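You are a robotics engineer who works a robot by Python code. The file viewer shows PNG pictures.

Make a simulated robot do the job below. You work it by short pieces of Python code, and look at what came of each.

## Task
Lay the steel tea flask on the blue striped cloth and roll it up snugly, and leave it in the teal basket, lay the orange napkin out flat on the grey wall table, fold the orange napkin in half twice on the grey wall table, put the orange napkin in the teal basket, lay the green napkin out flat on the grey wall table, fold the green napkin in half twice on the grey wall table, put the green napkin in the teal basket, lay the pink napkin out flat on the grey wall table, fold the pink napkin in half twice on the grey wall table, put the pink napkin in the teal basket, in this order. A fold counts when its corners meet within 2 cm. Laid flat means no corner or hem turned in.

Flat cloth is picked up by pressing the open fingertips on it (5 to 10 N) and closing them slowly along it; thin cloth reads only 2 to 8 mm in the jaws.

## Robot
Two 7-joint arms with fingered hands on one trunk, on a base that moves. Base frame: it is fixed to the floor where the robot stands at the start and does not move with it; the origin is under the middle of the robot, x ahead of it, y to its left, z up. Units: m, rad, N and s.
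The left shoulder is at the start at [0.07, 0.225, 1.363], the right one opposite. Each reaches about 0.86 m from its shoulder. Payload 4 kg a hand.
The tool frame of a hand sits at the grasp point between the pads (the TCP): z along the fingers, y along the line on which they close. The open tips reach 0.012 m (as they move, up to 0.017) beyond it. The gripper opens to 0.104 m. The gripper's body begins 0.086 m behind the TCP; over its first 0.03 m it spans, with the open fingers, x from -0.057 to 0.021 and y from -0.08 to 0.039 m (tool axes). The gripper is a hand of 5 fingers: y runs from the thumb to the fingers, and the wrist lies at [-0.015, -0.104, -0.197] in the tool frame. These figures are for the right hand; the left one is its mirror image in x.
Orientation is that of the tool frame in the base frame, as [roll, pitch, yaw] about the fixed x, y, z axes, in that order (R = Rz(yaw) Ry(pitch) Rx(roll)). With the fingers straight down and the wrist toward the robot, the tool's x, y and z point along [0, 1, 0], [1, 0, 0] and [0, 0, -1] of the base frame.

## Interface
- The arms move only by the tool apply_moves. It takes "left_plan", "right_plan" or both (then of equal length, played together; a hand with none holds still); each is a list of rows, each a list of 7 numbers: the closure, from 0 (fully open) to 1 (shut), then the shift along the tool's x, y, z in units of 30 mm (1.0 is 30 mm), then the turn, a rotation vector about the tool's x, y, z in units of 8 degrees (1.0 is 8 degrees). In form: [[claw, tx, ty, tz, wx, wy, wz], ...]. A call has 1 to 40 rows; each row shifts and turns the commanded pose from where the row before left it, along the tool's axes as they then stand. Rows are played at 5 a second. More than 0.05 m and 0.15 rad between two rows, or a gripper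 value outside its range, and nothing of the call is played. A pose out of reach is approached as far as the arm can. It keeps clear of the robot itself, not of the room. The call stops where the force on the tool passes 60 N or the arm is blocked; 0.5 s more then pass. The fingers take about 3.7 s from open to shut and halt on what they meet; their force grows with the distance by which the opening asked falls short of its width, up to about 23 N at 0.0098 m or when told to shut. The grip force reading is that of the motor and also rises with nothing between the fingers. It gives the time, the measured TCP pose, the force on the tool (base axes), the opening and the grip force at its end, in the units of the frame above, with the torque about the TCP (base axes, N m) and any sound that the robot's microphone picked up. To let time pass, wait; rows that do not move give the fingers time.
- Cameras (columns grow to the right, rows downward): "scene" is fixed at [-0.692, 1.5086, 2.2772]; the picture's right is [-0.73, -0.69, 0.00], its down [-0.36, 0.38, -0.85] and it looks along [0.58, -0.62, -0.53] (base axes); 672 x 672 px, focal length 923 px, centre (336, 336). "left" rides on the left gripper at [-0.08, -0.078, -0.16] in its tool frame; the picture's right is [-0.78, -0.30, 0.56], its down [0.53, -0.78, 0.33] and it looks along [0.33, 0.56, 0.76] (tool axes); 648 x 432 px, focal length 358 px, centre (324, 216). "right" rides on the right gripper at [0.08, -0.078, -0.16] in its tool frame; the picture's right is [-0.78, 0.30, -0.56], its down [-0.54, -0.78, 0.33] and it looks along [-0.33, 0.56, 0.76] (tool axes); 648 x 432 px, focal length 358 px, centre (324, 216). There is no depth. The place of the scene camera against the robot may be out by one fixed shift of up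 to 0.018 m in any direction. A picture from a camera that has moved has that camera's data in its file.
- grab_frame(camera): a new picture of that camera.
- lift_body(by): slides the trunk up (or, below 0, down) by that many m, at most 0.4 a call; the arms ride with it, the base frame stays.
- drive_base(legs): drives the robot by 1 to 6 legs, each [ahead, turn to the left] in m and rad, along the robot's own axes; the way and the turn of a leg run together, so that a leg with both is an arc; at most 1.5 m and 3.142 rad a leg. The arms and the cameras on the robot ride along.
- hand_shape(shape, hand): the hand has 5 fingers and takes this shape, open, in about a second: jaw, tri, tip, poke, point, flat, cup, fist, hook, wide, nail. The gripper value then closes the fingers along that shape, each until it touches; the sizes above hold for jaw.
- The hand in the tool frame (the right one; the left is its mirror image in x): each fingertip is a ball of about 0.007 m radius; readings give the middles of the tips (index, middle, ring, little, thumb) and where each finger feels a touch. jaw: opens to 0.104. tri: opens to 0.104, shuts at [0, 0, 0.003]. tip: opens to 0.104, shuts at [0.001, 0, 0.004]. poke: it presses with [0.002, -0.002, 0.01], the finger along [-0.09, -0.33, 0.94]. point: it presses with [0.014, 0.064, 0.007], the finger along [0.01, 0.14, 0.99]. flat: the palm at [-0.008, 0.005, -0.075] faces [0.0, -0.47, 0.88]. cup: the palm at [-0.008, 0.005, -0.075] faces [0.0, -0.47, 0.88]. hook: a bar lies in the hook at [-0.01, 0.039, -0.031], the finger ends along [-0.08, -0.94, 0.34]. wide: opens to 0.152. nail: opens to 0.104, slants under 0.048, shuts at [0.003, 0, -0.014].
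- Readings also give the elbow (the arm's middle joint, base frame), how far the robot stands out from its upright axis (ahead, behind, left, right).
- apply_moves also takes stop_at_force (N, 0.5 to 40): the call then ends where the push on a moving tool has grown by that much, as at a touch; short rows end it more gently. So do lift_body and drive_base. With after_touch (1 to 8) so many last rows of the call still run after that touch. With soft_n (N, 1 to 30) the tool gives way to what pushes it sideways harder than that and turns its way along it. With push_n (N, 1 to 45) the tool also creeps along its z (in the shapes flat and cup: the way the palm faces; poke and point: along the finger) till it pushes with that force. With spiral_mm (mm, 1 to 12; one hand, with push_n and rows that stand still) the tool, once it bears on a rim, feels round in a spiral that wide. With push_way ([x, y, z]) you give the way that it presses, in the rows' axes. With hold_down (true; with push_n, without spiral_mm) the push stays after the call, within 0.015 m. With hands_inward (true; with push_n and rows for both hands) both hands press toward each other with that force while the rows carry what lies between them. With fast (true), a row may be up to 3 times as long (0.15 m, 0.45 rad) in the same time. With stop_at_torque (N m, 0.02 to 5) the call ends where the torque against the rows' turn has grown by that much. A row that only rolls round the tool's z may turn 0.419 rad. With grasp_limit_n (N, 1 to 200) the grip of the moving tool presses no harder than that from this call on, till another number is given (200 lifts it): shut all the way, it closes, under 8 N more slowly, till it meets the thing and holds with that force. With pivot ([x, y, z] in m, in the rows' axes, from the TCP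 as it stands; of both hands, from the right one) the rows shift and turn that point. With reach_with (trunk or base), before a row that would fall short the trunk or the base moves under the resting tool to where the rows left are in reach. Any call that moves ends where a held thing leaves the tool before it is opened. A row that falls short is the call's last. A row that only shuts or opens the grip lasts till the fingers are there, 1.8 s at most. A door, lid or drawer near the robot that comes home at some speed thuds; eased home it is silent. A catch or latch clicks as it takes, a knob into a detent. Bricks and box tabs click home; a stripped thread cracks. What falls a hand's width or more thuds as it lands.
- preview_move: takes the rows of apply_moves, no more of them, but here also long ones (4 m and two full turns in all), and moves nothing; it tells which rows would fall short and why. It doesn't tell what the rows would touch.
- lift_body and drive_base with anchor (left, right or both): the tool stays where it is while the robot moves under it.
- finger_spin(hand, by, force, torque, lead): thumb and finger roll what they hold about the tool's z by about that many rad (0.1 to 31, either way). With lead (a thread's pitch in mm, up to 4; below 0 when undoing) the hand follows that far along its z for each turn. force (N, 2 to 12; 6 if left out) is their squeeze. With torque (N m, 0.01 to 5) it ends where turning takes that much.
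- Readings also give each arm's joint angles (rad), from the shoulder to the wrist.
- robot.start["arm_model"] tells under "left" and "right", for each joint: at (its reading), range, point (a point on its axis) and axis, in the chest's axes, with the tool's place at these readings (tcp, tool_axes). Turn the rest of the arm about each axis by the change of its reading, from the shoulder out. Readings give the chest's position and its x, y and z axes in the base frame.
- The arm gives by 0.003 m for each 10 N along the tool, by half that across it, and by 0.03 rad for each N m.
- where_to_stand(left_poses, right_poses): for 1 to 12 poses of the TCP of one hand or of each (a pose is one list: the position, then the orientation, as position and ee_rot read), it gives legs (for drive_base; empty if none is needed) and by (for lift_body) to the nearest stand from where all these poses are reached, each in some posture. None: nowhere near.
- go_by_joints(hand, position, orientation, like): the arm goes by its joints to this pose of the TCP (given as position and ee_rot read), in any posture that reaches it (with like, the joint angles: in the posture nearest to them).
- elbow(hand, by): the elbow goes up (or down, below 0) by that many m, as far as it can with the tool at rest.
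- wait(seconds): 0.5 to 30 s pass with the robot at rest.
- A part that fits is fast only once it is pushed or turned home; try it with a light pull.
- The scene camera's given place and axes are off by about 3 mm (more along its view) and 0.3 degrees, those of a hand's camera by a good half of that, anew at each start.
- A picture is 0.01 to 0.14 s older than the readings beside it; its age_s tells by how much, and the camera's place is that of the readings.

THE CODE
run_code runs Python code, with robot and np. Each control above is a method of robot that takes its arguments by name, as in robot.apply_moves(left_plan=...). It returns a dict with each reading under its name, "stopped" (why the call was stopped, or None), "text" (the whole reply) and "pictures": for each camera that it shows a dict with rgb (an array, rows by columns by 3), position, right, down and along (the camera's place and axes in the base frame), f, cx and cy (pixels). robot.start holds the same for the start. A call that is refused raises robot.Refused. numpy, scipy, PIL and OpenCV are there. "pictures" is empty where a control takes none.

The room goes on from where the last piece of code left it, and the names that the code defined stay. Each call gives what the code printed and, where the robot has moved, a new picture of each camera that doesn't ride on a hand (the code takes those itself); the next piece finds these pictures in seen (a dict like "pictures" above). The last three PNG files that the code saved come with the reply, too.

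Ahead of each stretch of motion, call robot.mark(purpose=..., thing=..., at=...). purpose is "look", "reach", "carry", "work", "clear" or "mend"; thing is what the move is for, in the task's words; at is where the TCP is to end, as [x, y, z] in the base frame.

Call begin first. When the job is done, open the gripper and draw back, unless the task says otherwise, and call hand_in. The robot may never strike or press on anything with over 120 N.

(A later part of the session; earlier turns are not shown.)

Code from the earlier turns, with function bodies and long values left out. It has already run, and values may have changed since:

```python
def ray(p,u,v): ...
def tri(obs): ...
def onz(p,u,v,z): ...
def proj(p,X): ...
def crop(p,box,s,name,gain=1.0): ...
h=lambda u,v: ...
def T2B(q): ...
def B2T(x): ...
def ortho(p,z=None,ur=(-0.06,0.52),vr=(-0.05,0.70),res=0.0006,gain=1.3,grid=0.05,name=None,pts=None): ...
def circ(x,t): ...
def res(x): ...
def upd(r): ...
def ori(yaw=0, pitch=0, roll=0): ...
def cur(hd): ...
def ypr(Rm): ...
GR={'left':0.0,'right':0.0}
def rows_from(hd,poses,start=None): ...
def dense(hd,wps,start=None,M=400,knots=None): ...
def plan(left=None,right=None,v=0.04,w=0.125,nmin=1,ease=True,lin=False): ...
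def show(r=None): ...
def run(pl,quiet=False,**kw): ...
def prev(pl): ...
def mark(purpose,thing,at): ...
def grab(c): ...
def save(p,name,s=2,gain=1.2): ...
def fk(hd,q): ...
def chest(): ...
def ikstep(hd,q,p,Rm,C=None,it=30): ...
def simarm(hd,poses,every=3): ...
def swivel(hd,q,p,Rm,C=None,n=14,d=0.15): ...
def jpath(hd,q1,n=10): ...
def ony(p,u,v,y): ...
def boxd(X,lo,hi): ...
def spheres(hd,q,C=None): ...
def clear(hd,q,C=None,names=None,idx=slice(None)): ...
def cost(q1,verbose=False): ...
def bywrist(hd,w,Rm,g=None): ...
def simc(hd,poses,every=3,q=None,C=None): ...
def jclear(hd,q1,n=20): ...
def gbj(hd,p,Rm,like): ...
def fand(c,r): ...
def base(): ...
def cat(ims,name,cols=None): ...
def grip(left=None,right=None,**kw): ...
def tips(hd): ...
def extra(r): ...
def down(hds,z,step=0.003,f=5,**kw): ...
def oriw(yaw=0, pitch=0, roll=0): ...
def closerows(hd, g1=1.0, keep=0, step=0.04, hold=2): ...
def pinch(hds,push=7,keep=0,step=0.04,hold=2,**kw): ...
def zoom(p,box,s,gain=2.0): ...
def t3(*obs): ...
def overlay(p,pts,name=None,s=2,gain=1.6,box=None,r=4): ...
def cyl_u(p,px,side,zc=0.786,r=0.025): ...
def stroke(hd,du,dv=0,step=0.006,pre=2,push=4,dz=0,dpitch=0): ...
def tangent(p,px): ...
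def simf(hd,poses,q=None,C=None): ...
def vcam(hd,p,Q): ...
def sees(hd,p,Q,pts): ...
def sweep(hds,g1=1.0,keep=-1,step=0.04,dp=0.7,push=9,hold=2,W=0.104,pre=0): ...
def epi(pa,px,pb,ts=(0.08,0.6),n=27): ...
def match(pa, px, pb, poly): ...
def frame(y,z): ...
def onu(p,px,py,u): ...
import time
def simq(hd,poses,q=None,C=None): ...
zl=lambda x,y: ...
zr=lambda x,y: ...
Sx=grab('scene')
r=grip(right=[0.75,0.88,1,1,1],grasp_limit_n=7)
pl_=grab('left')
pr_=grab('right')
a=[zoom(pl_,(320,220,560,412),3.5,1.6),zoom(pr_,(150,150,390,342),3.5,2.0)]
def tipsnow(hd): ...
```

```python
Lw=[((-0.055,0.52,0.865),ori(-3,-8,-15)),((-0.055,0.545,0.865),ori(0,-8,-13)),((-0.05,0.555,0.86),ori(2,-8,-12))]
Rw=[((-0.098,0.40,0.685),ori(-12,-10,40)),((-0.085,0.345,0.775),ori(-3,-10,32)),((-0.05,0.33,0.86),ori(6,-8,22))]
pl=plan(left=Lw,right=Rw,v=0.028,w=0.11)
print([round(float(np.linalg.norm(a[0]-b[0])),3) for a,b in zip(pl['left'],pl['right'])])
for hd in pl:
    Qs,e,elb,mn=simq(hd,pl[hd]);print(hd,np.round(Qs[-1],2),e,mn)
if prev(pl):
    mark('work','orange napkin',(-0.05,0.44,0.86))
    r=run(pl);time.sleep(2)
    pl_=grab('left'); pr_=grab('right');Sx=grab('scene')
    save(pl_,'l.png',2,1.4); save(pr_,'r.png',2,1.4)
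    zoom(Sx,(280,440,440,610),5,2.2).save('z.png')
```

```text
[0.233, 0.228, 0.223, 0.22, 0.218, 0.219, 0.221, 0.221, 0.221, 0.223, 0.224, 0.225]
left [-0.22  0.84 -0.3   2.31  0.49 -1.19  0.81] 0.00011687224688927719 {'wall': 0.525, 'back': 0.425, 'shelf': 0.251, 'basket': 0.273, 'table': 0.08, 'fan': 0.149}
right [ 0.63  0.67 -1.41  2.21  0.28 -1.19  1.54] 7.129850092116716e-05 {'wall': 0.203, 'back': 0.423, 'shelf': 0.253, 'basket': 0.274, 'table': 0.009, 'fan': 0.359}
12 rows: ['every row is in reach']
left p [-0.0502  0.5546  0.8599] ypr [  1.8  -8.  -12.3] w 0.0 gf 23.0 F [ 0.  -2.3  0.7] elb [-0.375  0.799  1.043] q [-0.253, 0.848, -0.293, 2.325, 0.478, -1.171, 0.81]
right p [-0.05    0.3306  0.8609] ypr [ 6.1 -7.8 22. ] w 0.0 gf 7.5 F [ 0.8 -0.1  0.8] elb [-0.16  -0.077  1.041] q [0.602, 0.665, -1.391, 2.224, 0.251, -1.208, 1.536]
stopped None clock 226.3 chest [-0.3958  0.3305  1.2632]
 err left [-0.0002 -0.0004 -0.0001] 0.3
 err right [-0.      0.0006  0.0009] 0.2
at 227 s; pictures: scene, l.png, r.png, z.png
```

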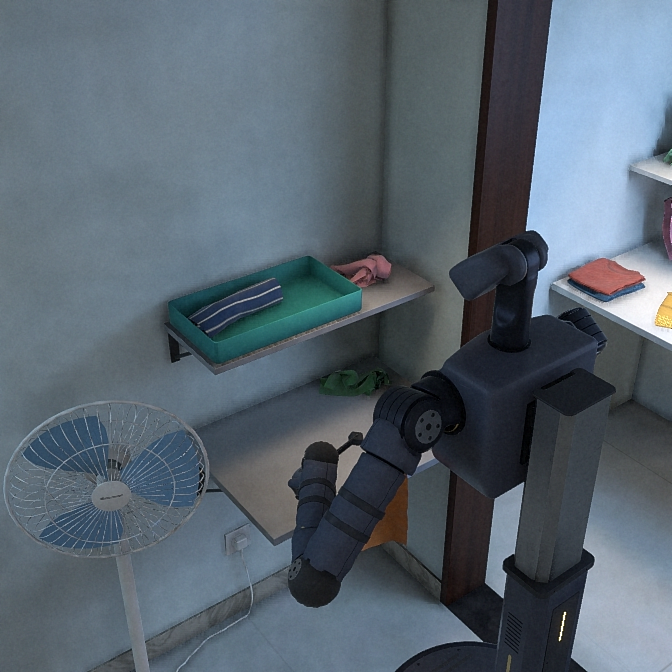

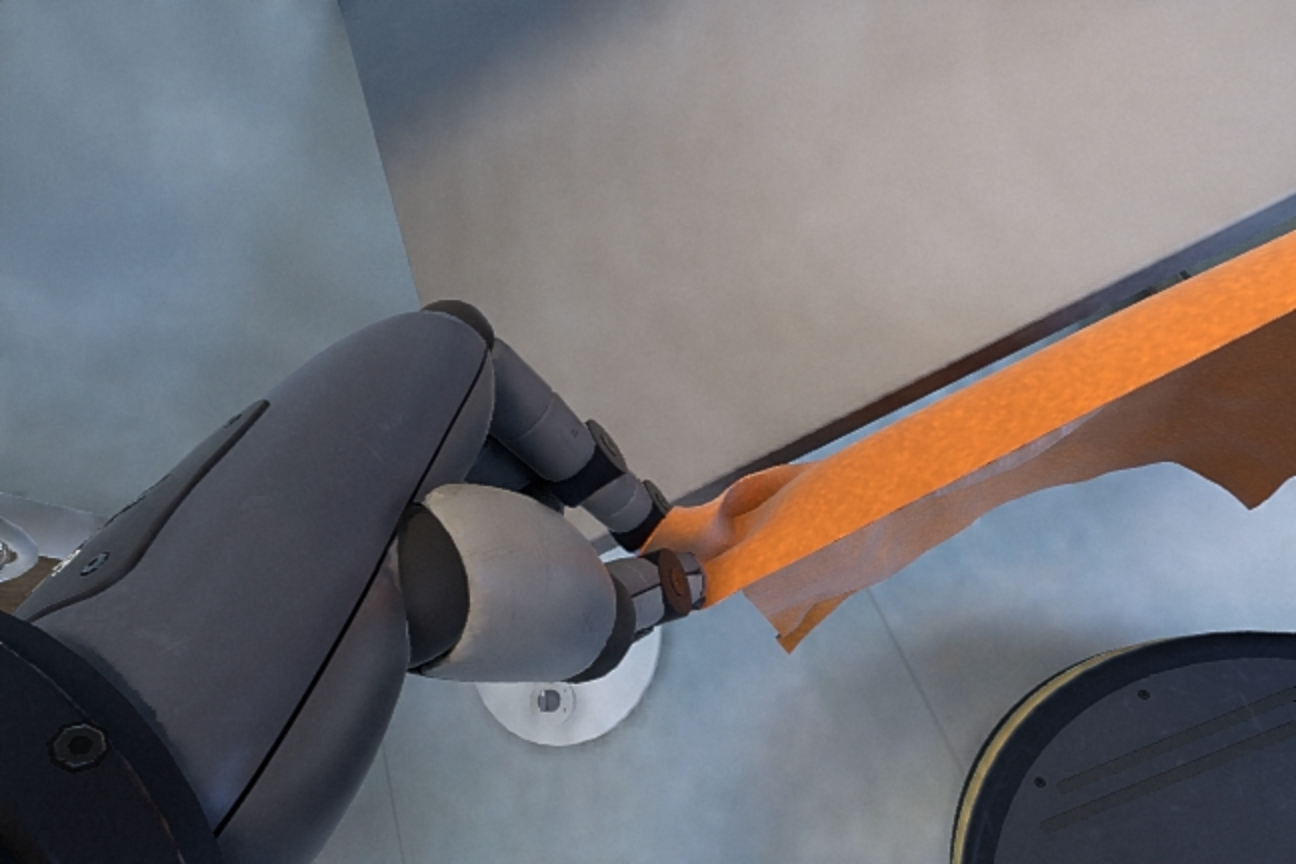

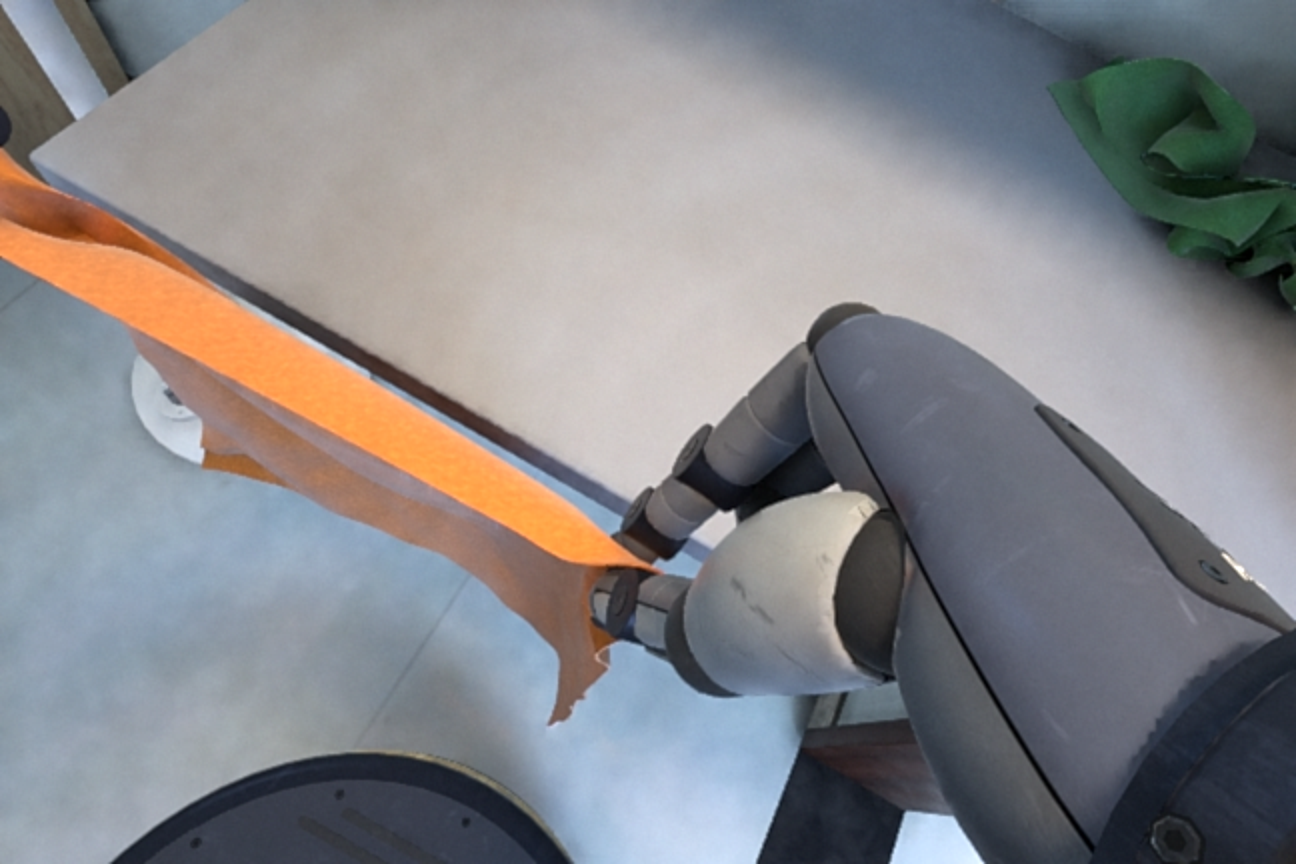

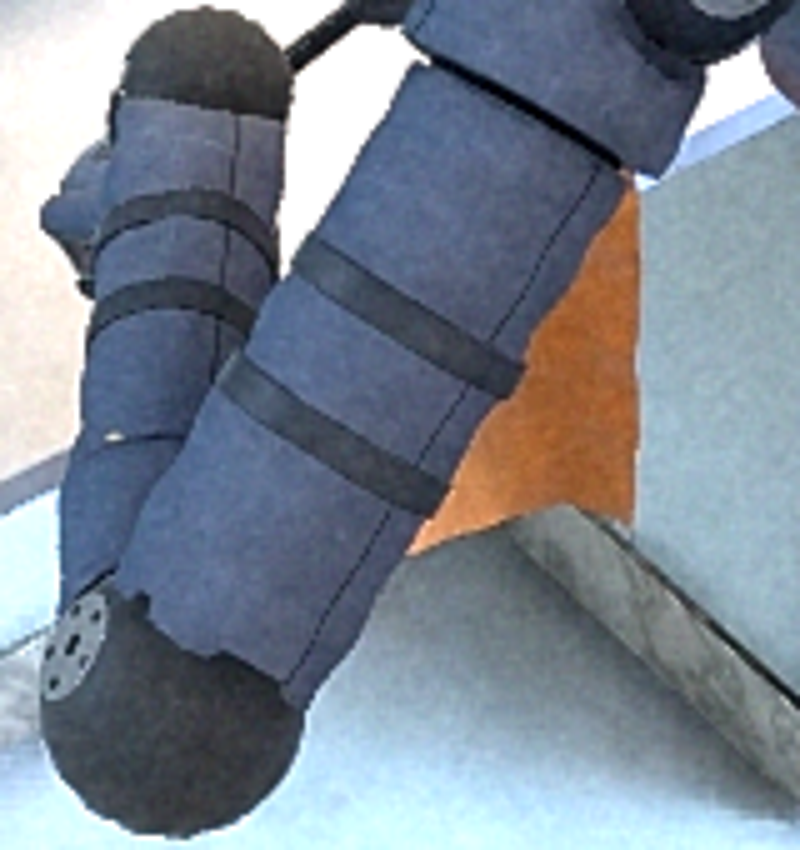

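```python
print(t3((pl_,790,653),(pr_,203,468)));print(t3((pl_,1252,508),(pr_,550,725)))
x,e=tri([(pl_,626,254),(pr_,275,362.5),(Sx,280+632/5,440+530/5)]);print(B2T(x),e)
Lw=[((0.03,0.545,0.815),ori(2,-4,-14)),((0.17,0.525,0.797),ori(4,-4,-16)),((0.305,0.505,0.797),ori(8,-4,-18))]
Rw=[((0.03,0.32,0.815),ori(6,-4,22)),((0.17,0.30,0.797),ori(6,-4,24)),((0.305,0.28,0.797),ori(6,-4,26))]
pl=plan(left=Lw,right=Rw,v=0.02,w=0.11)
for hd in pl:
    Qs,e,elb,mn=simq(hd,pl[hd]);print(hd,np.round(Qs[-1],2),e,np.round(elb,2),mn);simf(hd,pl[hd])
prev(pl)
print(B2T(vcam('left',*pl['left'][-1][:2])['position']),B2T(vcam('right',*pl['right'][-1][:2])['position']))
```

```text
(array([-0.0595,  0.5621,  0.6326]), array([0.0006, 0.0006]))
(array([-0.0809,  0.3215,  0.6108]), array([0.0007, 0.0007]))
[-0.0817  0.3219  0.6189] [0.0029 0.001  0.0027]
left [ 0.78  0.19 -0.53  0.75  0.6  -0.8   0.37] 3.165919334574753e-05 [-0.1   0.61  1.04] {'wall': 0.476, 'back': 0.079, 'shelf': 0.054, 'basket': 0.078, 'table': 0.021, 'fan': 0.102}
fan 0.12
right [ 1.02  0.18 -1.33  0.54  1.56 -0.53  0.16] 0.00018152912027617212 [-0.04  0.07  1.1 ] {'wall': 0.079, 'back': 0.071, 'shelf': 0.053, 'basket': 0.099, 'table': 0.017, 'fan': 0.419}
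fan 0.435
20 rows: ['every row is in reach']
[0.2425 0.4709 0.9787] [0.2388 0.2726 0.9804]
at 227 s; pictures: scene
```

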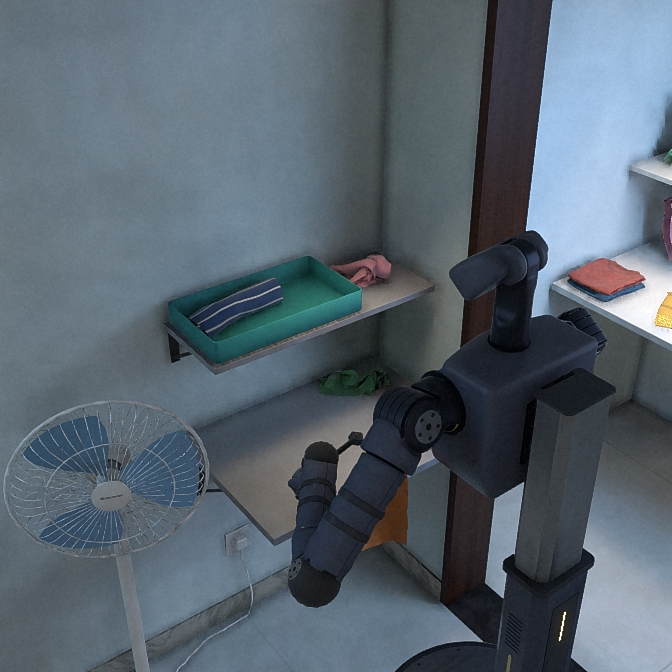

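```python
Lw=[((-0.03,0.50,0.838),ori(2,-6,-14)),((0.03,0.478,0.808),ori(3,-5,-15)),((0.14,0.475,0.795),ori(6,-6,-16)),((0.247,0.475,0.795),ori(10,-10,-16))]
Rw=[((-0.03,0.275,0.838),ori(6,-6,22)),((0.03,0.253,0.806),ori(6,-5,23)),((0.145,0.25,0.79),ori(6,-6,24)),((0.257,0.25,0.787),ori(6,-10,24))]
pl=plan(left=Lw,right=Rw,v=0.02,w=0.11)
for hd in pl:
    Qs,e,elb,mn=simq(hd,pl[hd]);print(hd,np.round(Qs[-1],2),e,np.round(elb,2),mn)
if prev(pl):
    mark('work','orange napkin',(0.252,0.36,0.79))
    r=run(pl);time.sleep(0.5)
    pl_=grab('left'); pr_=grab('right');Sx=grab('scene')
    save(pl_,'l.png',2,1.4); save(pr_,'r.png',2,1.4)
    zoom(Sx,(220,370,440,560),4,1.8).save('z.png')
```

```text
left [ 0.64  0.22 -0.54  1.06  0.48 -1.02  0.56] 9.12298384263581e-06 [-0.13  0.62  1.01] {'wall': 0.442, 'back': 0.134, 'shelf': 0.058, 'basket': 0.082, 'table': 0.013, 'fan': 0.135}
right [ 1.03  0.36 -1.47  0.83  1.51 -0.58  0.36] 4.6755042024679386e-05 [-0.05  0.02  1.1 ] {'wall': 0.058, 'back': 0.115, 'shelf': 0.064, 'basket': 0.111, 'table': 0.003, 'fan': 0.427}
20 rows: ['every row is in reach']
left p [0.2472 0.4765 0.795 ] ypr [ 10.   -9.8 -15.8] w 0.0 gf 23.6 F [ 0.9 -2.5 -0.1] elb [-0.131  0.624  1.008] q [0.616, 0.22, -0.518, 1.108, 0.452, -1.042, 0.56]
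right p [0.2567 0.2502 0.7854] ypr [  6.2 -10.3  24.1] w 0.0 gf 7.0 F [0.7 0.3 0.3] elb [-0.05   0.009  1.101] q [1.021, 0.382, -1.464, 0.874, 1.477, -0.579, 0.386]
stopped None clock 231.9 chest [-0.3958  0.3305  1.2625]
 err left [0.0002 0.0015 0.    ] 0.3
 err right [-0.0003  0.0002 -0.0016] 0.5
at 232 s; pictures: scene, l.png, r.png, z.png
```

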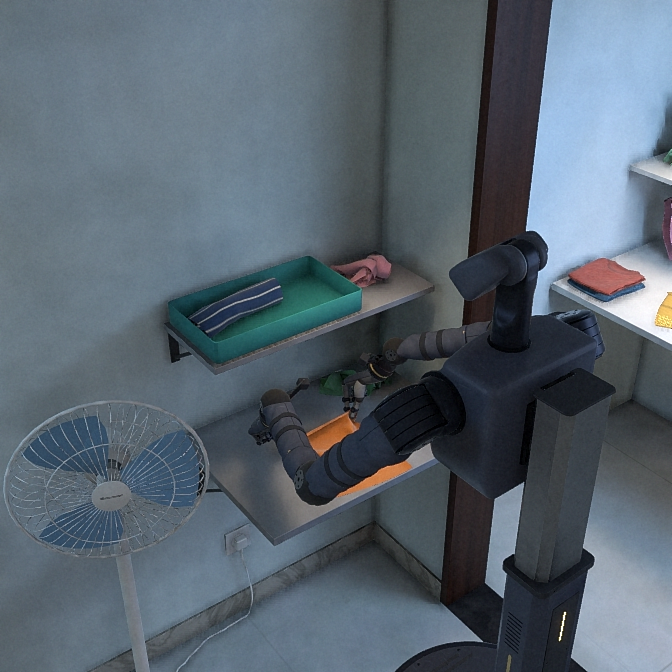

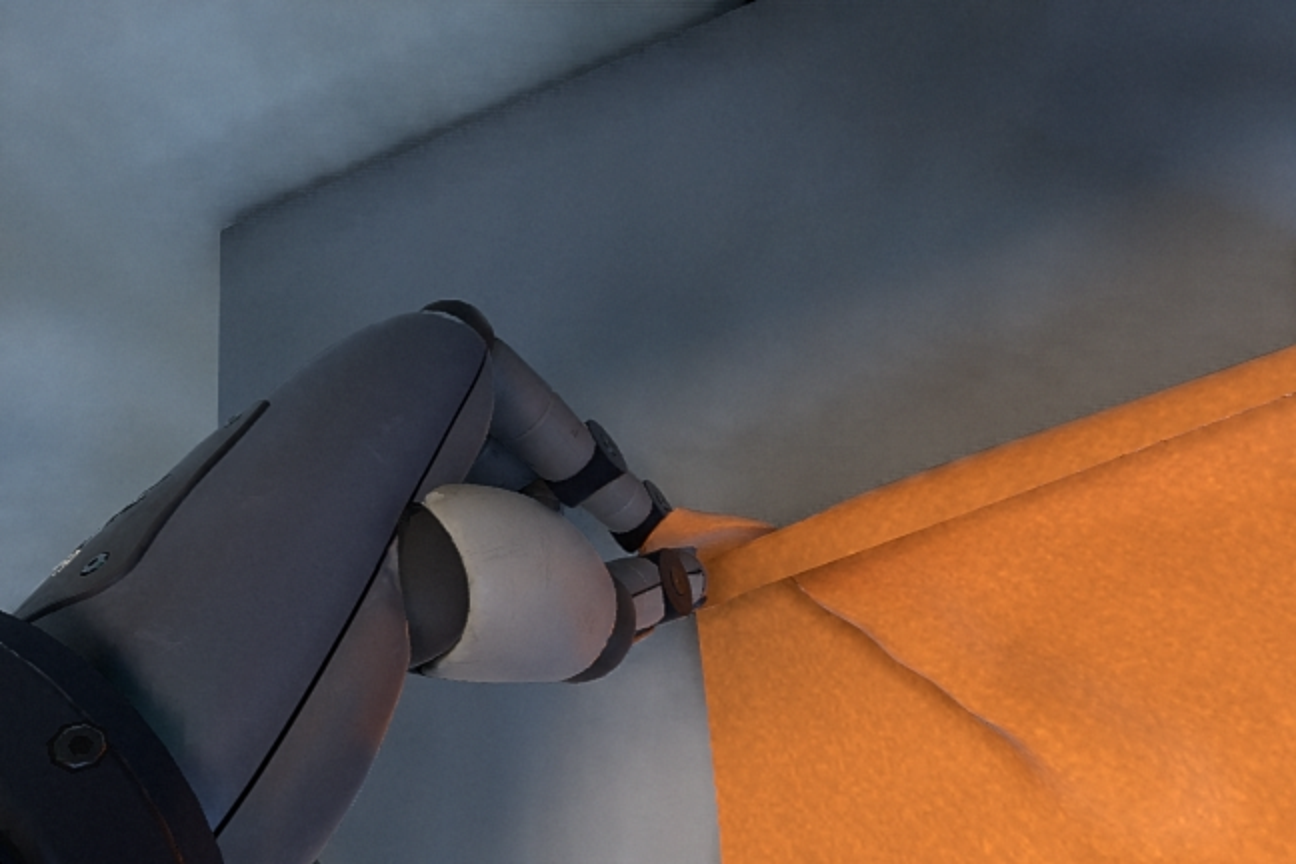

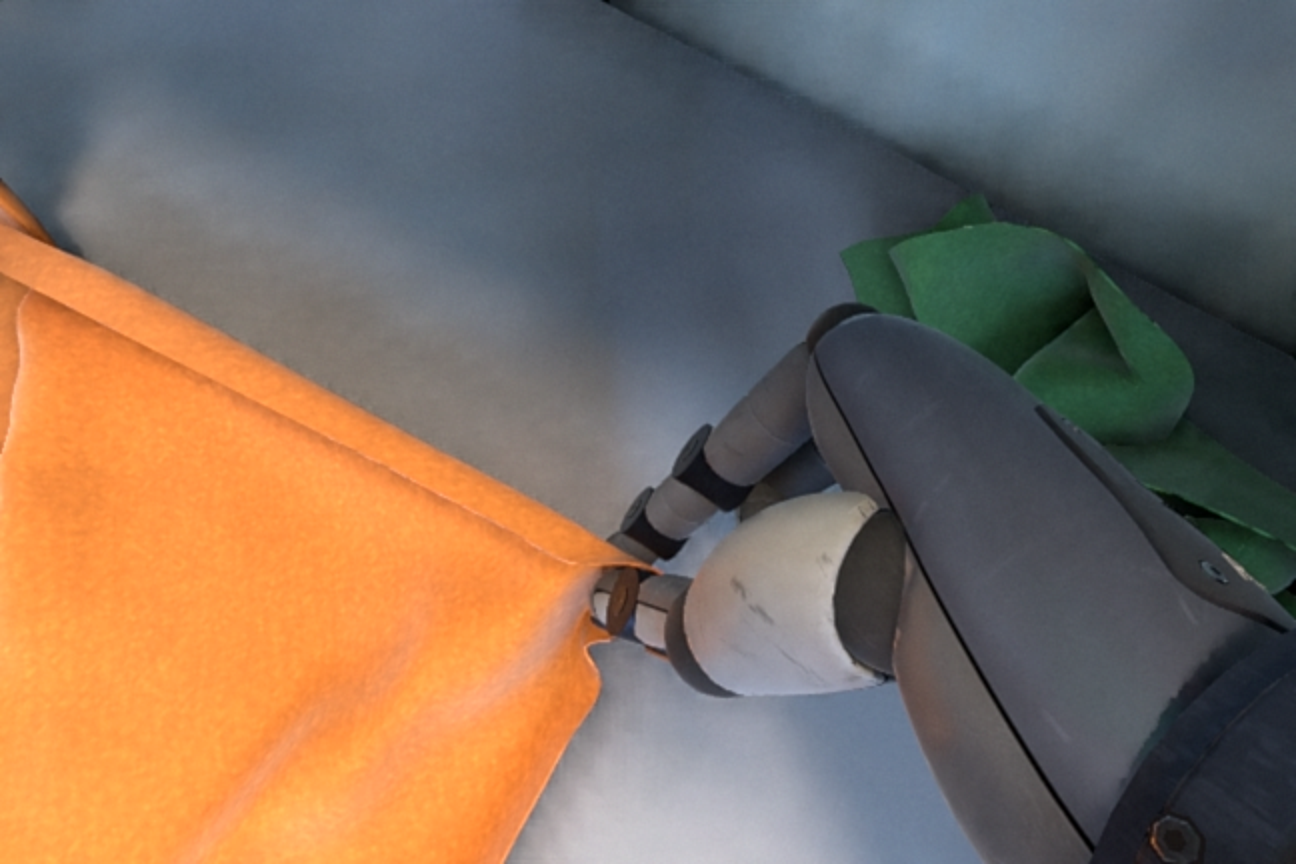

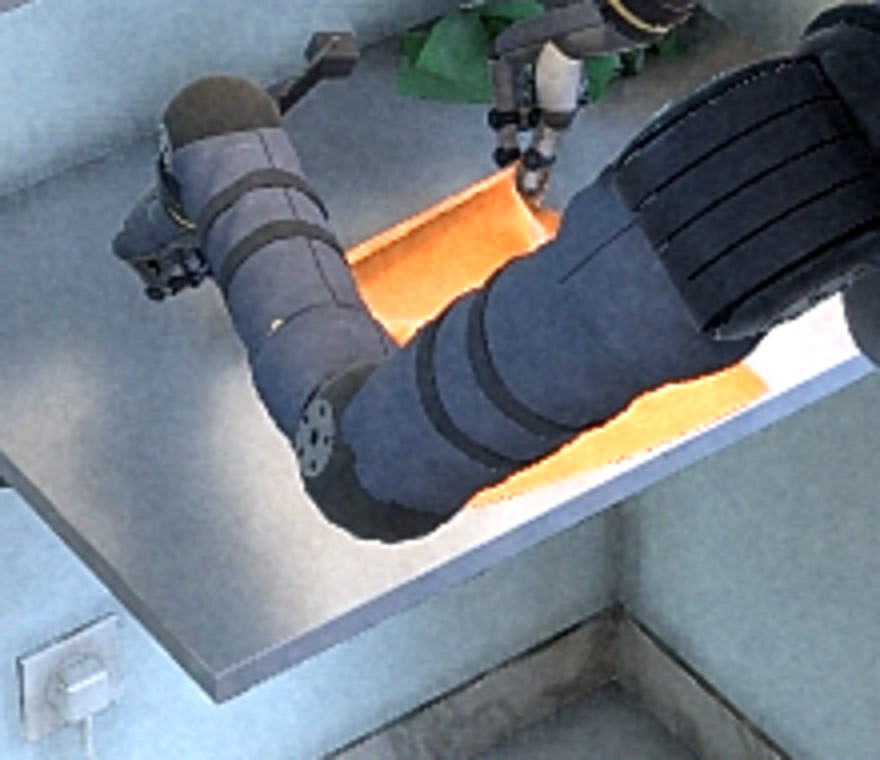

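```python
p,Q=cur('left')
mark('clear','orange napkin',p+[0,0.02,0.05])
pl={'left':[(p,Q,0.75),(p+[0.002,0.002,0.004],Q,0.55),(p+[0.004,0.008,0.02],Q,0.5),(p+[0.004,0.016,0.04],Q,0.5),(p+[0.0,0.02,0.05],Q,0.5)]}
r=run(pl);time.sleep(1)
pl_=grab('left'); pr_=grab('right')
save(pl_,'l.png',2,1.4); save(pr_,'r.png',2,1.2)
```

```text
left p [0.2474 0.4972 0.8441] ypr [ 10.   -9.7 -15.7] w 0.0513 gf 0.2 F [ 0.9 -1.4 -1.4] elb [-0.13   0.648  1.018] q [0.637, 0.291, -0.504, 1.244, 0.503, -1.168, 0.578]
right p [0.2567 0.2497 0.7861] ypr [  6.2 -10.2  24.1] w 0.0 gf 7.2 F [ 2.4 -1.3  1.5] elb [-0.05   0.008  1.101] q [1.021, 0.384, -1.464, 0.876, 1.475, -0.578, 0.387]
stopped None clock 234.0 chest [-0.3959  0.3306  1.2632]
 err left [ 0.0002  0.0007 -0.0009] 0.2
at 234 s; pictures: scene, l.png, r.png
```

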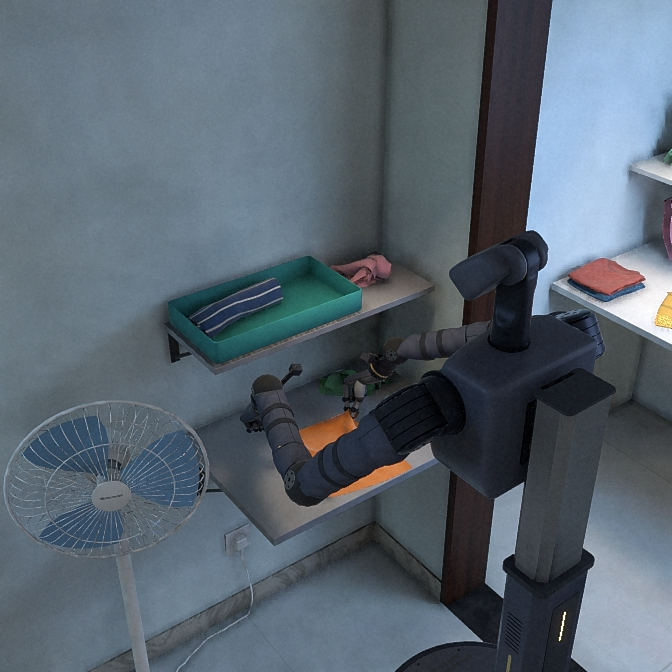

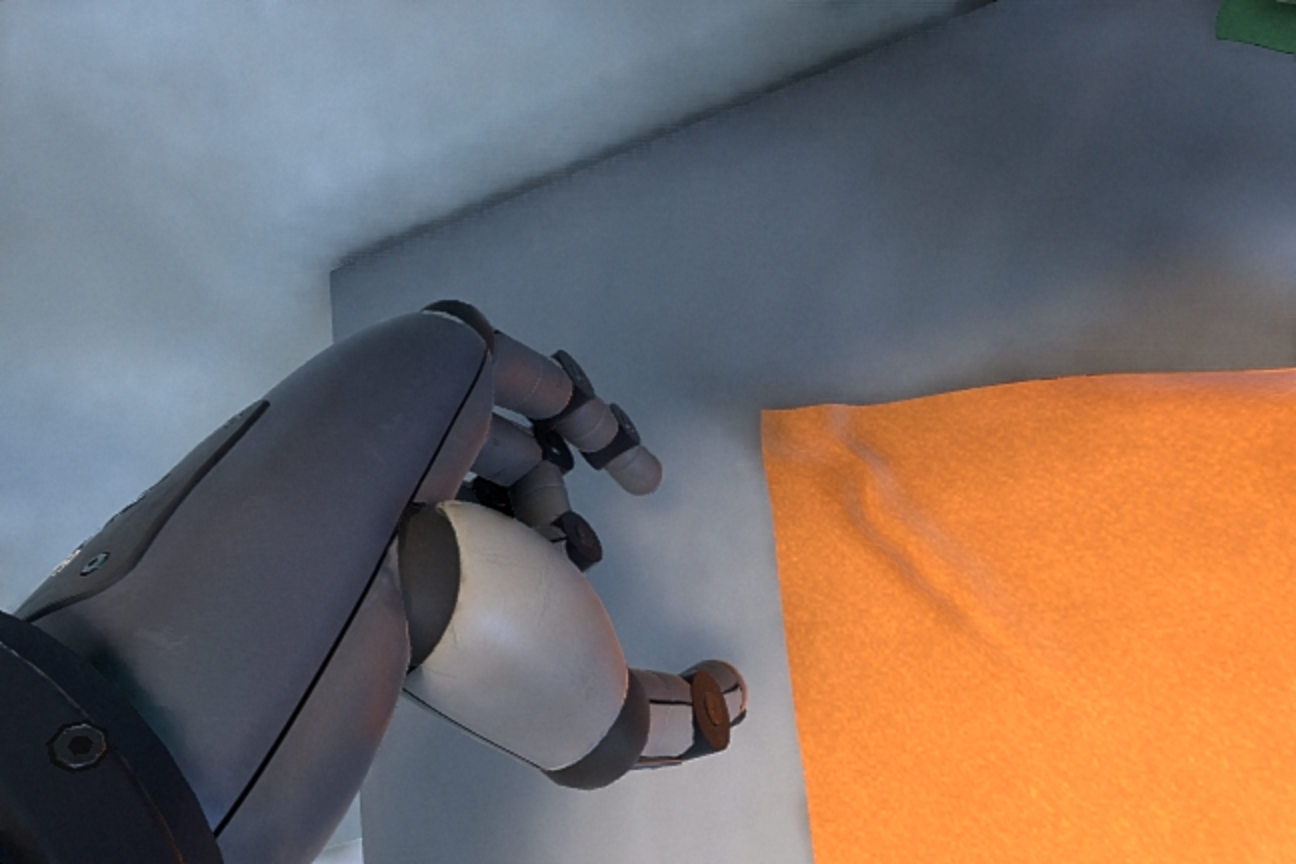

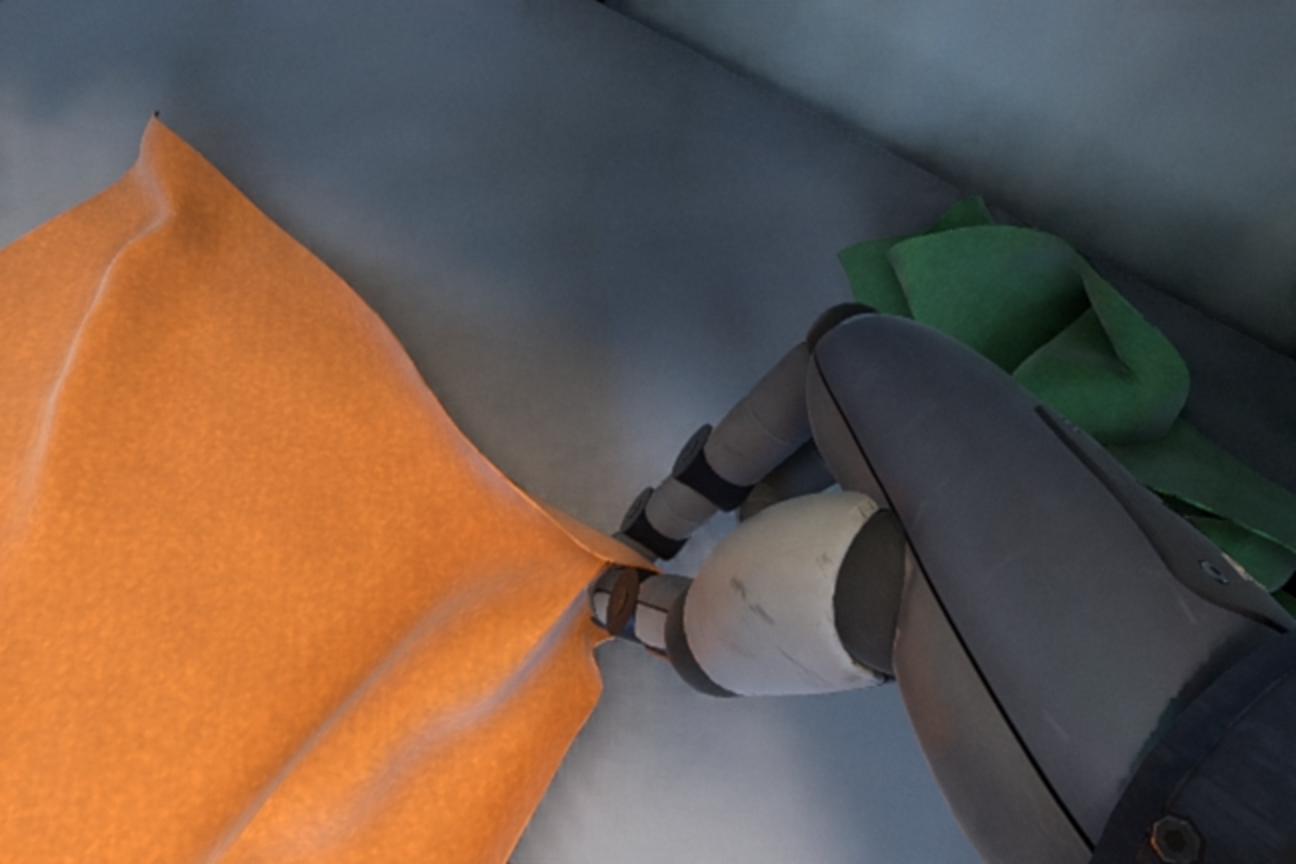

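```python
p,Q=cur('right')
mark('clear','orange napkin',(0.0,0.25,0.86))
pl={'right':[(p+[0.003,-0.003,0],Q,1),(p+[0.005,-0.005,0],Q,0.75),(p+[0.008,-0.006,0.004],Q,0.55),(p+[0.01,-0.01,0.02],Q,0.5),(p+[0.008,-0.012,0.04],Q,0.5)]}
r=run(pl,quiet=True)
pl=plan(left=[((0.14,0.485,0.87),ori(-4,8,-14),0.5),((0.0,0.47,0.86),ori(-12,25,-10),0.5)],right=[((0.14,0.245,0.865),ori(9,8,16),0.5),((0.0,0.25,0.86),ori(12,25,10),0.5)],v=0.035)
for hd in pl:
    Qs,e,elb,mn=simq(hd,pl[hd]);print(hd,np.round(Qs[-1],2),e,np.round(elb,2),mn)
if prev(pl):
    r=run(pl)
    pl_=grab('left'); pr_=grab('right');Sx=grab('scene')
    save(pl_,'l.png',2,1.2); save(pr_,'r.png',2,1.2)
    cat([ortho(pl_,z=0.763,ur=(-0.05,0.37),vr=(0.15,0.57),res=0.0006,gain=1.1),ortho(pr_,z=0.763,ur=(-0.05,0.37),vr=(0.15,0.57),res=0.0006,gain=1.1)],'o.png')
```

```text
left [-0.36  0.54 -0.42  2.21 -0.17 -0.63  0.74] 5.848372495782921e-05 [-0.42  0.72  0.99] {'wall': 0.457, 'back': 0.146, 'shelf': 0.035, 'basket': 0.055, 'table': 0.07, 'fan': 0.116}
right [ 0.52  0.85 -1.56  2.21 -0.57 -1.14  1.75] 9.29757556782672e-05 [-0.2  -0.12  1.06] {'wall': 0.043, 'back': 0.124, 'shelf': 0.028, 'basket': 0.071, 'table': 0.052, 'fan': 0.477}
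9 rows: ['every row is in reach']
left p [0.0005 0.47   0.8621] ypr [-11.9  24.8 -10.2] w 0.0513 gf 0.0 F [ 0.9 -0.6  0. ] elb [-0.426  0.714  0.987] q [-0.382, 0.527, -0.407, 2.234, -0.166, -0.63, 0.714]
right p [0.0002 0.2513 0.8606] ypr [11.9 25.  10. ] w 0.0511 gf 0.1 F [ 1.7 -3.   1.8] elb [-0.208 -0.124  1.054] q [0.469, 0.845, -1.515, 2.224, -0.592, -1.145, 1.717]
stopped None clock 238.1 chest [-0.3954  0.3306  1.2624]
 err left [0.0005 0.     0.0021] 0.3
 err right [0.0002 0.0013 0.0006] 0.1
at 238 s; pictures: scene, l.png, r.png, o.png
```

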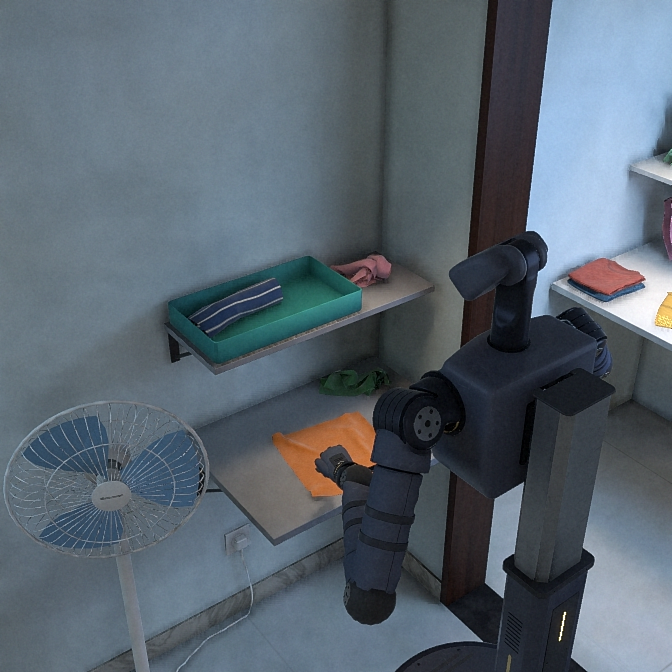

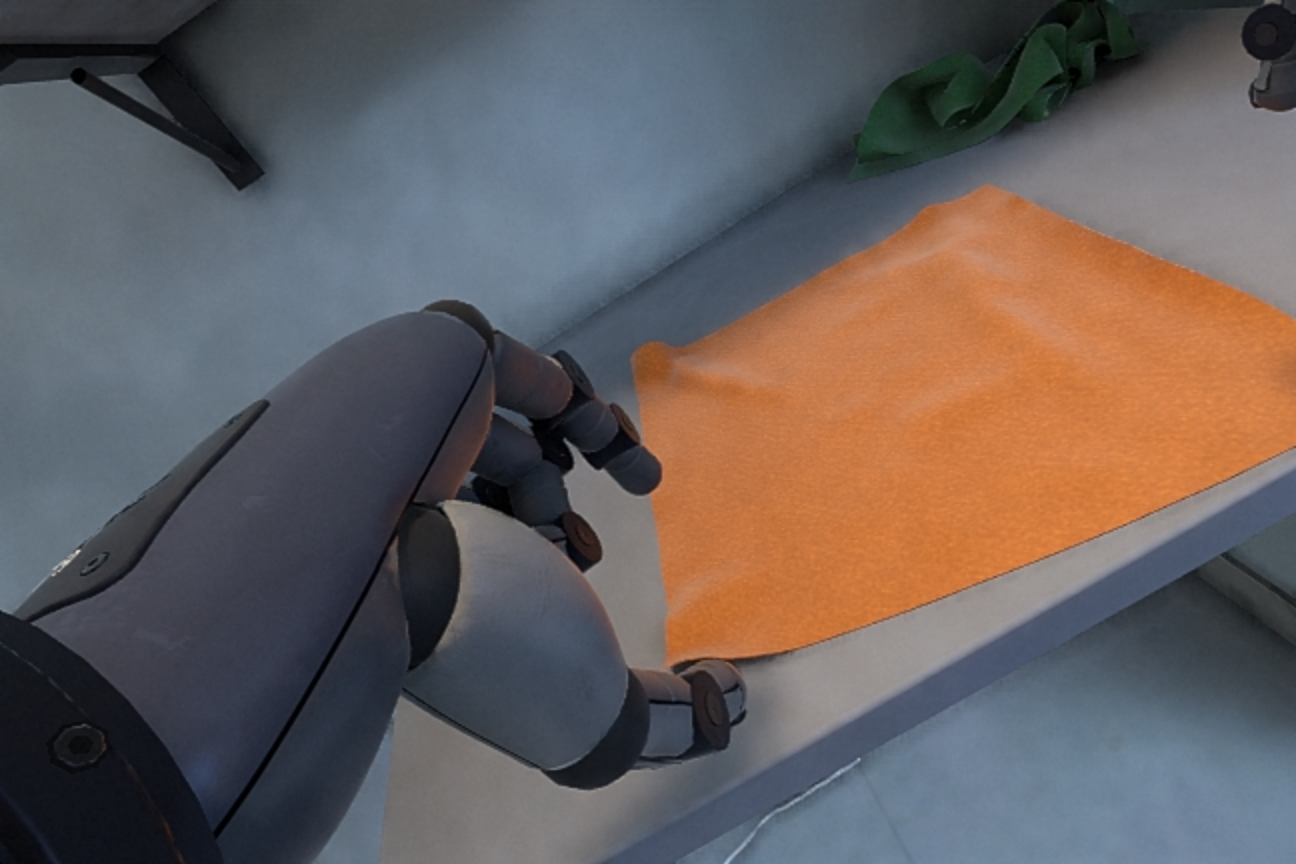

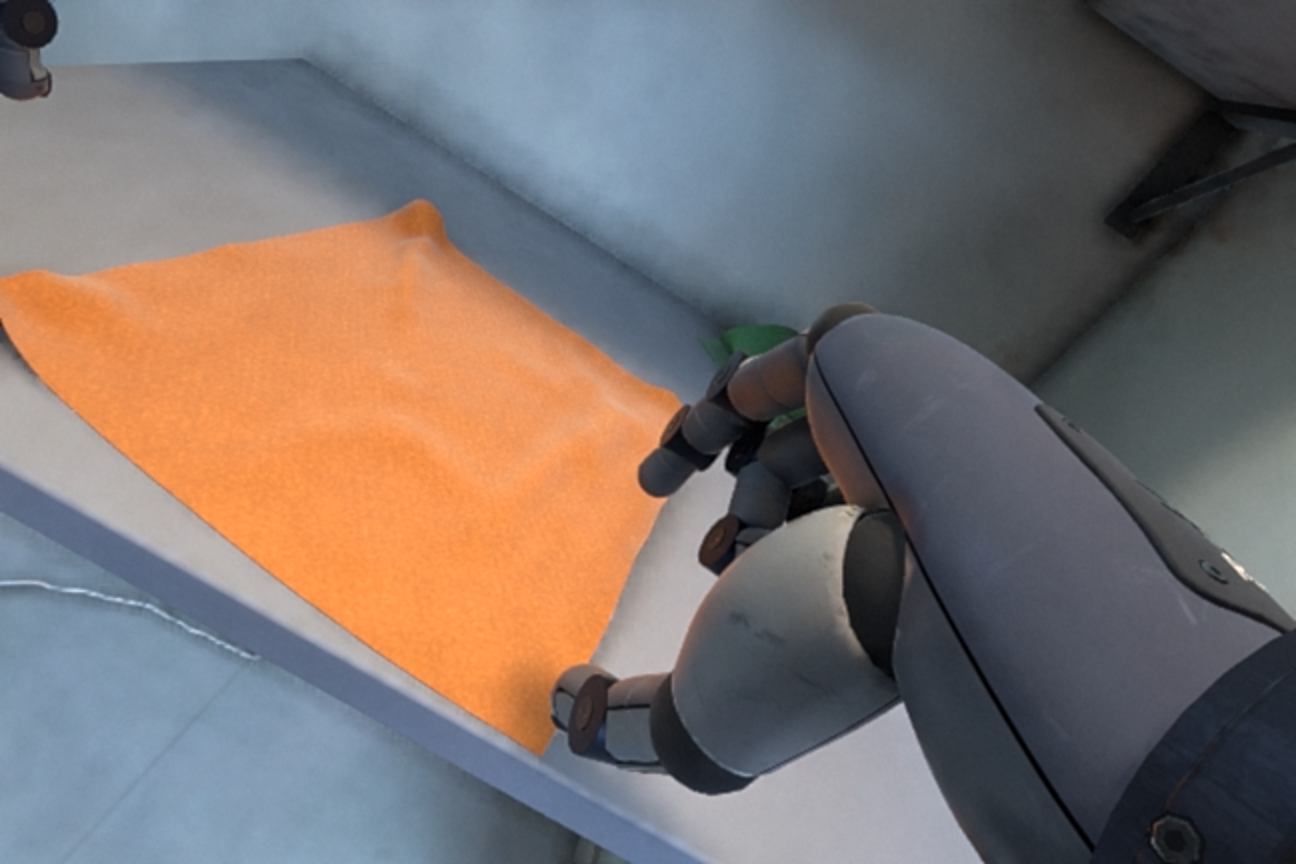

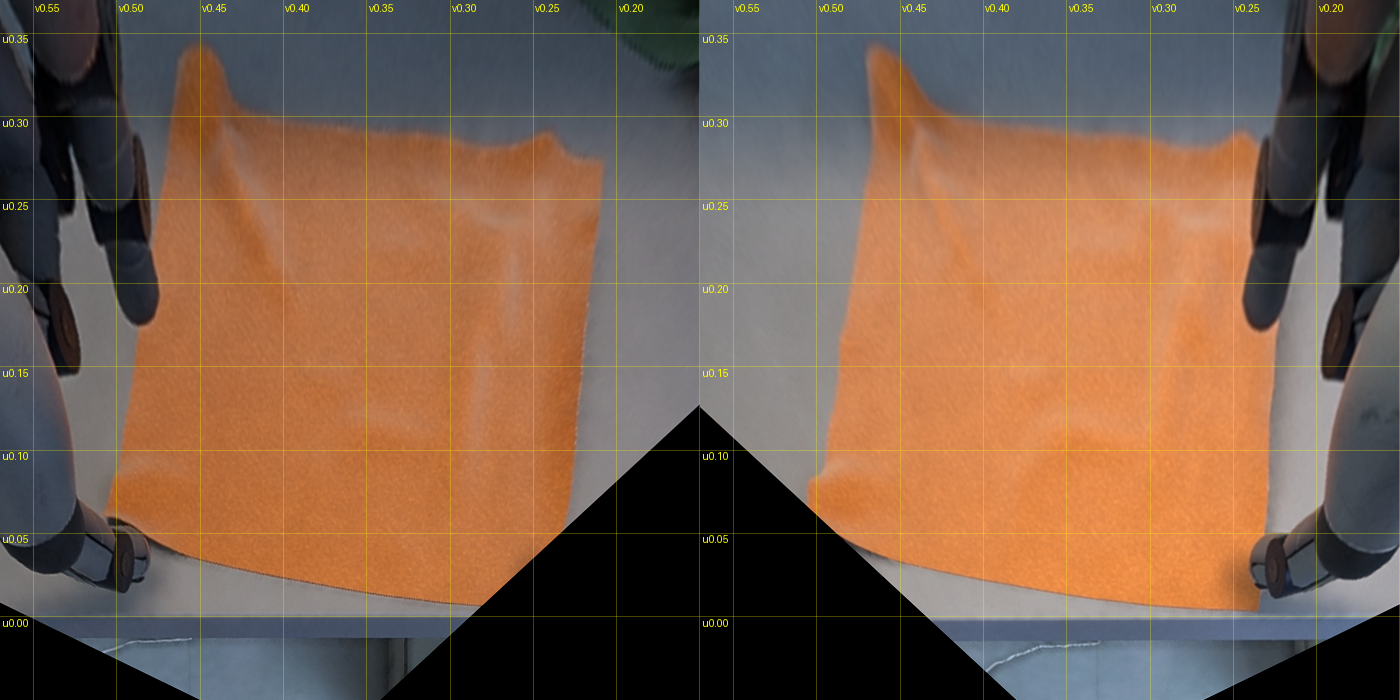

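```python
O1={'left':pl_,'right':pr_,'scene':Sx}
a=[zoom(pl_,(300,155,370,205),10,1.6),zoom(pr_,(175,85,245,135),10,1.3),zoom(pl_,(320,285,410,349),7.8,1.4),zoom(pr_,(0,120,90,184),7.8,1.1),zoom(Sx,(262,420,312,456),14,1.3),zoom(Sx,(295,470,345,506),14,1.3)]
cat(a,'z.png',2)
```

```text
at 238 s; pictures: z.png
```

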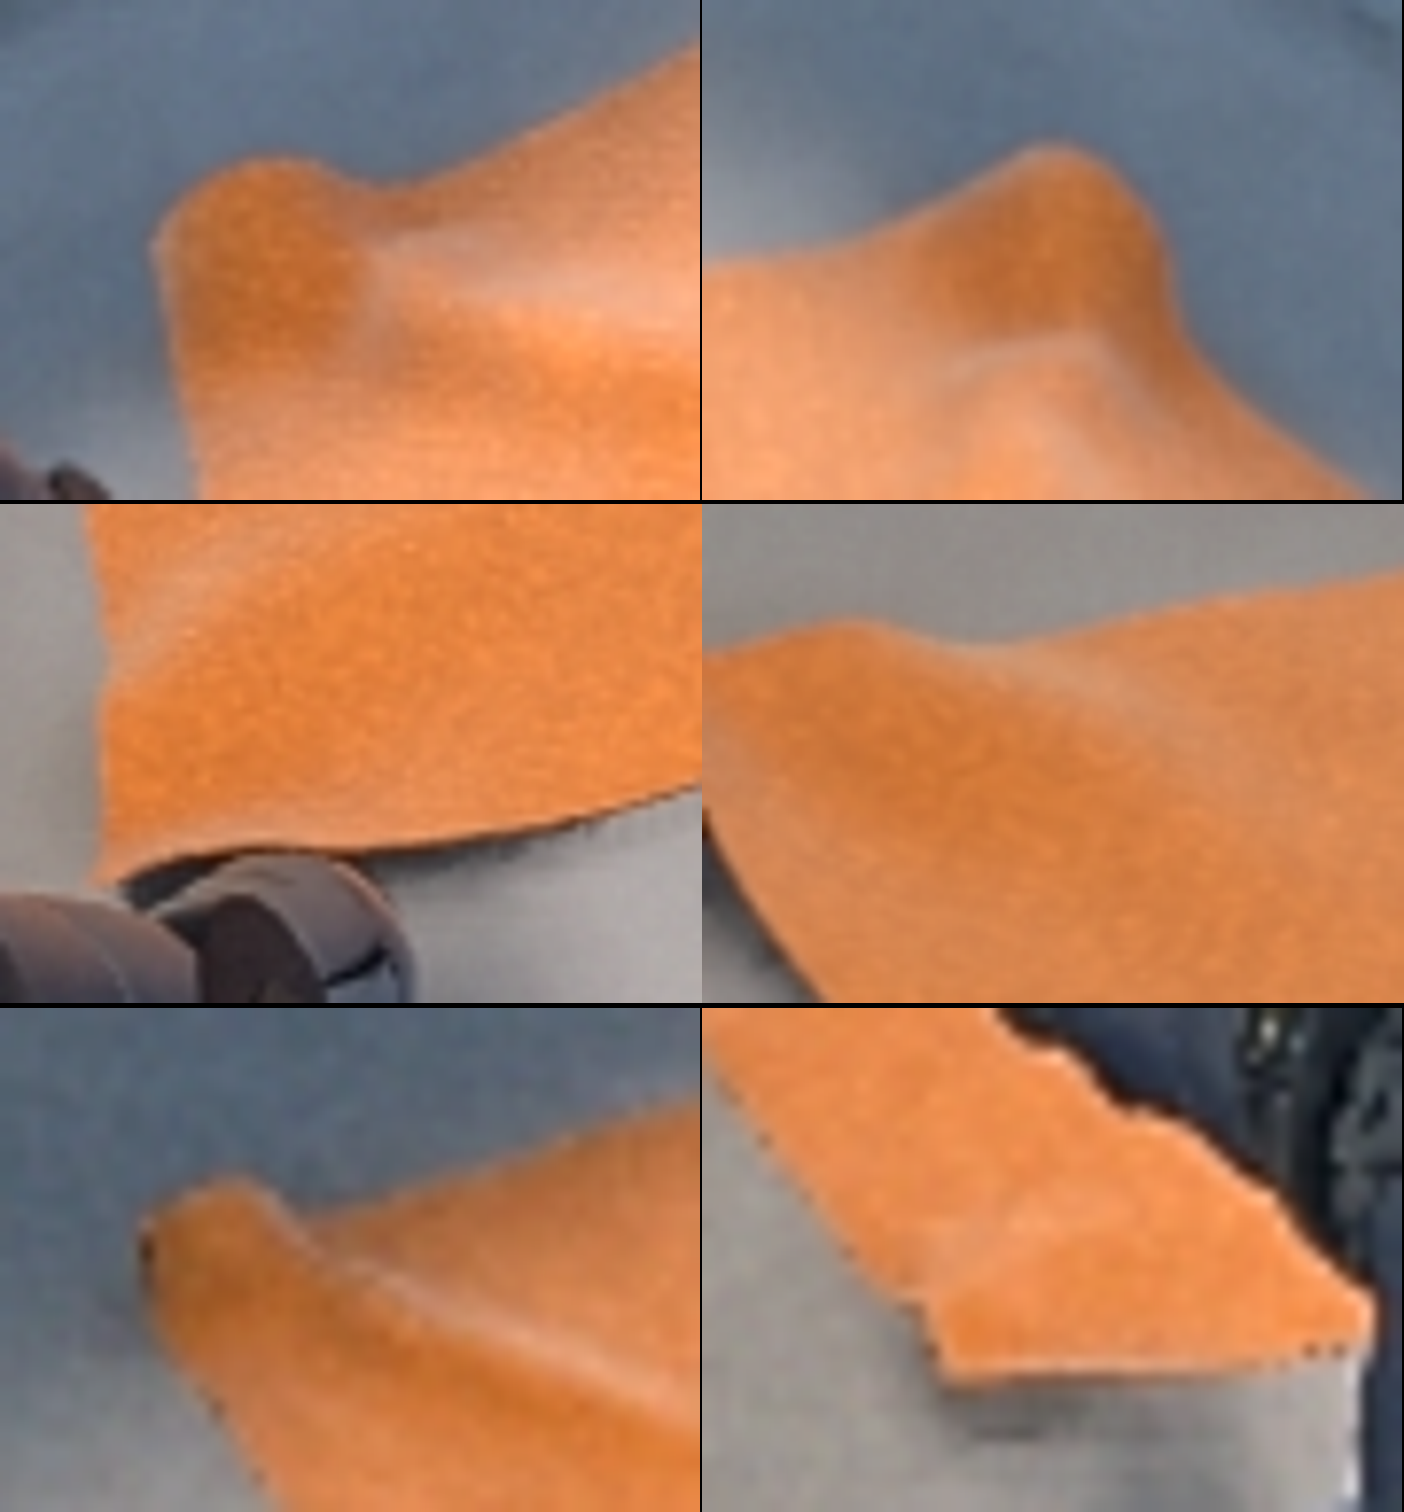

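```python
def T(*obs):
    x,e=tri(list(obs));return np.round(B2T(x),4),e
print('D tip',T((pl_,315.5,179.5),(pr_,207.8,100.3)))
print('D hump',T((pl_,328,171),(pr_,214,101.5)))
print('A tip (left+scene)',T((pl_,332.2,334),(Sx,295+(947-702)/14,470+(1383-1008)/14)))
print('A bump',T((pl_,333.3,309.5),(pr_,19,135)))
for nm,p,px in [('C',pl_,(494,92)),('B',pr_,(271.5,378))]:
    print(nm,B2T(onz(p,*px,0.763)))
print('far hem bump',T((pl_,464,103),(pr_,335,195.5)))
```

```text
D tip (array([0.3113, 0.4615, 0.7732]), array([0.0003, 0.0003]))
D hump (array([0.2771, 0.4404, 0.7911]), array([0.0007, 0.0007]))
A tip (left+scene) (array([0.0535, 0.5053, 0.7764]), array([0.0034, 0.0034]))
A bump (array([0.076 , 0.4988, 0.77  ]), array([0.0014, 0.0014]))
C [0.2725 0.2082 0.763 ]
B [0.0043 0.2349 0.763 ]
far hem bump (array([0.275 , 0.2476, 0.771 ]), array([0., 0.]))
at 238 s; pictures: none, as the robot has not moved
```

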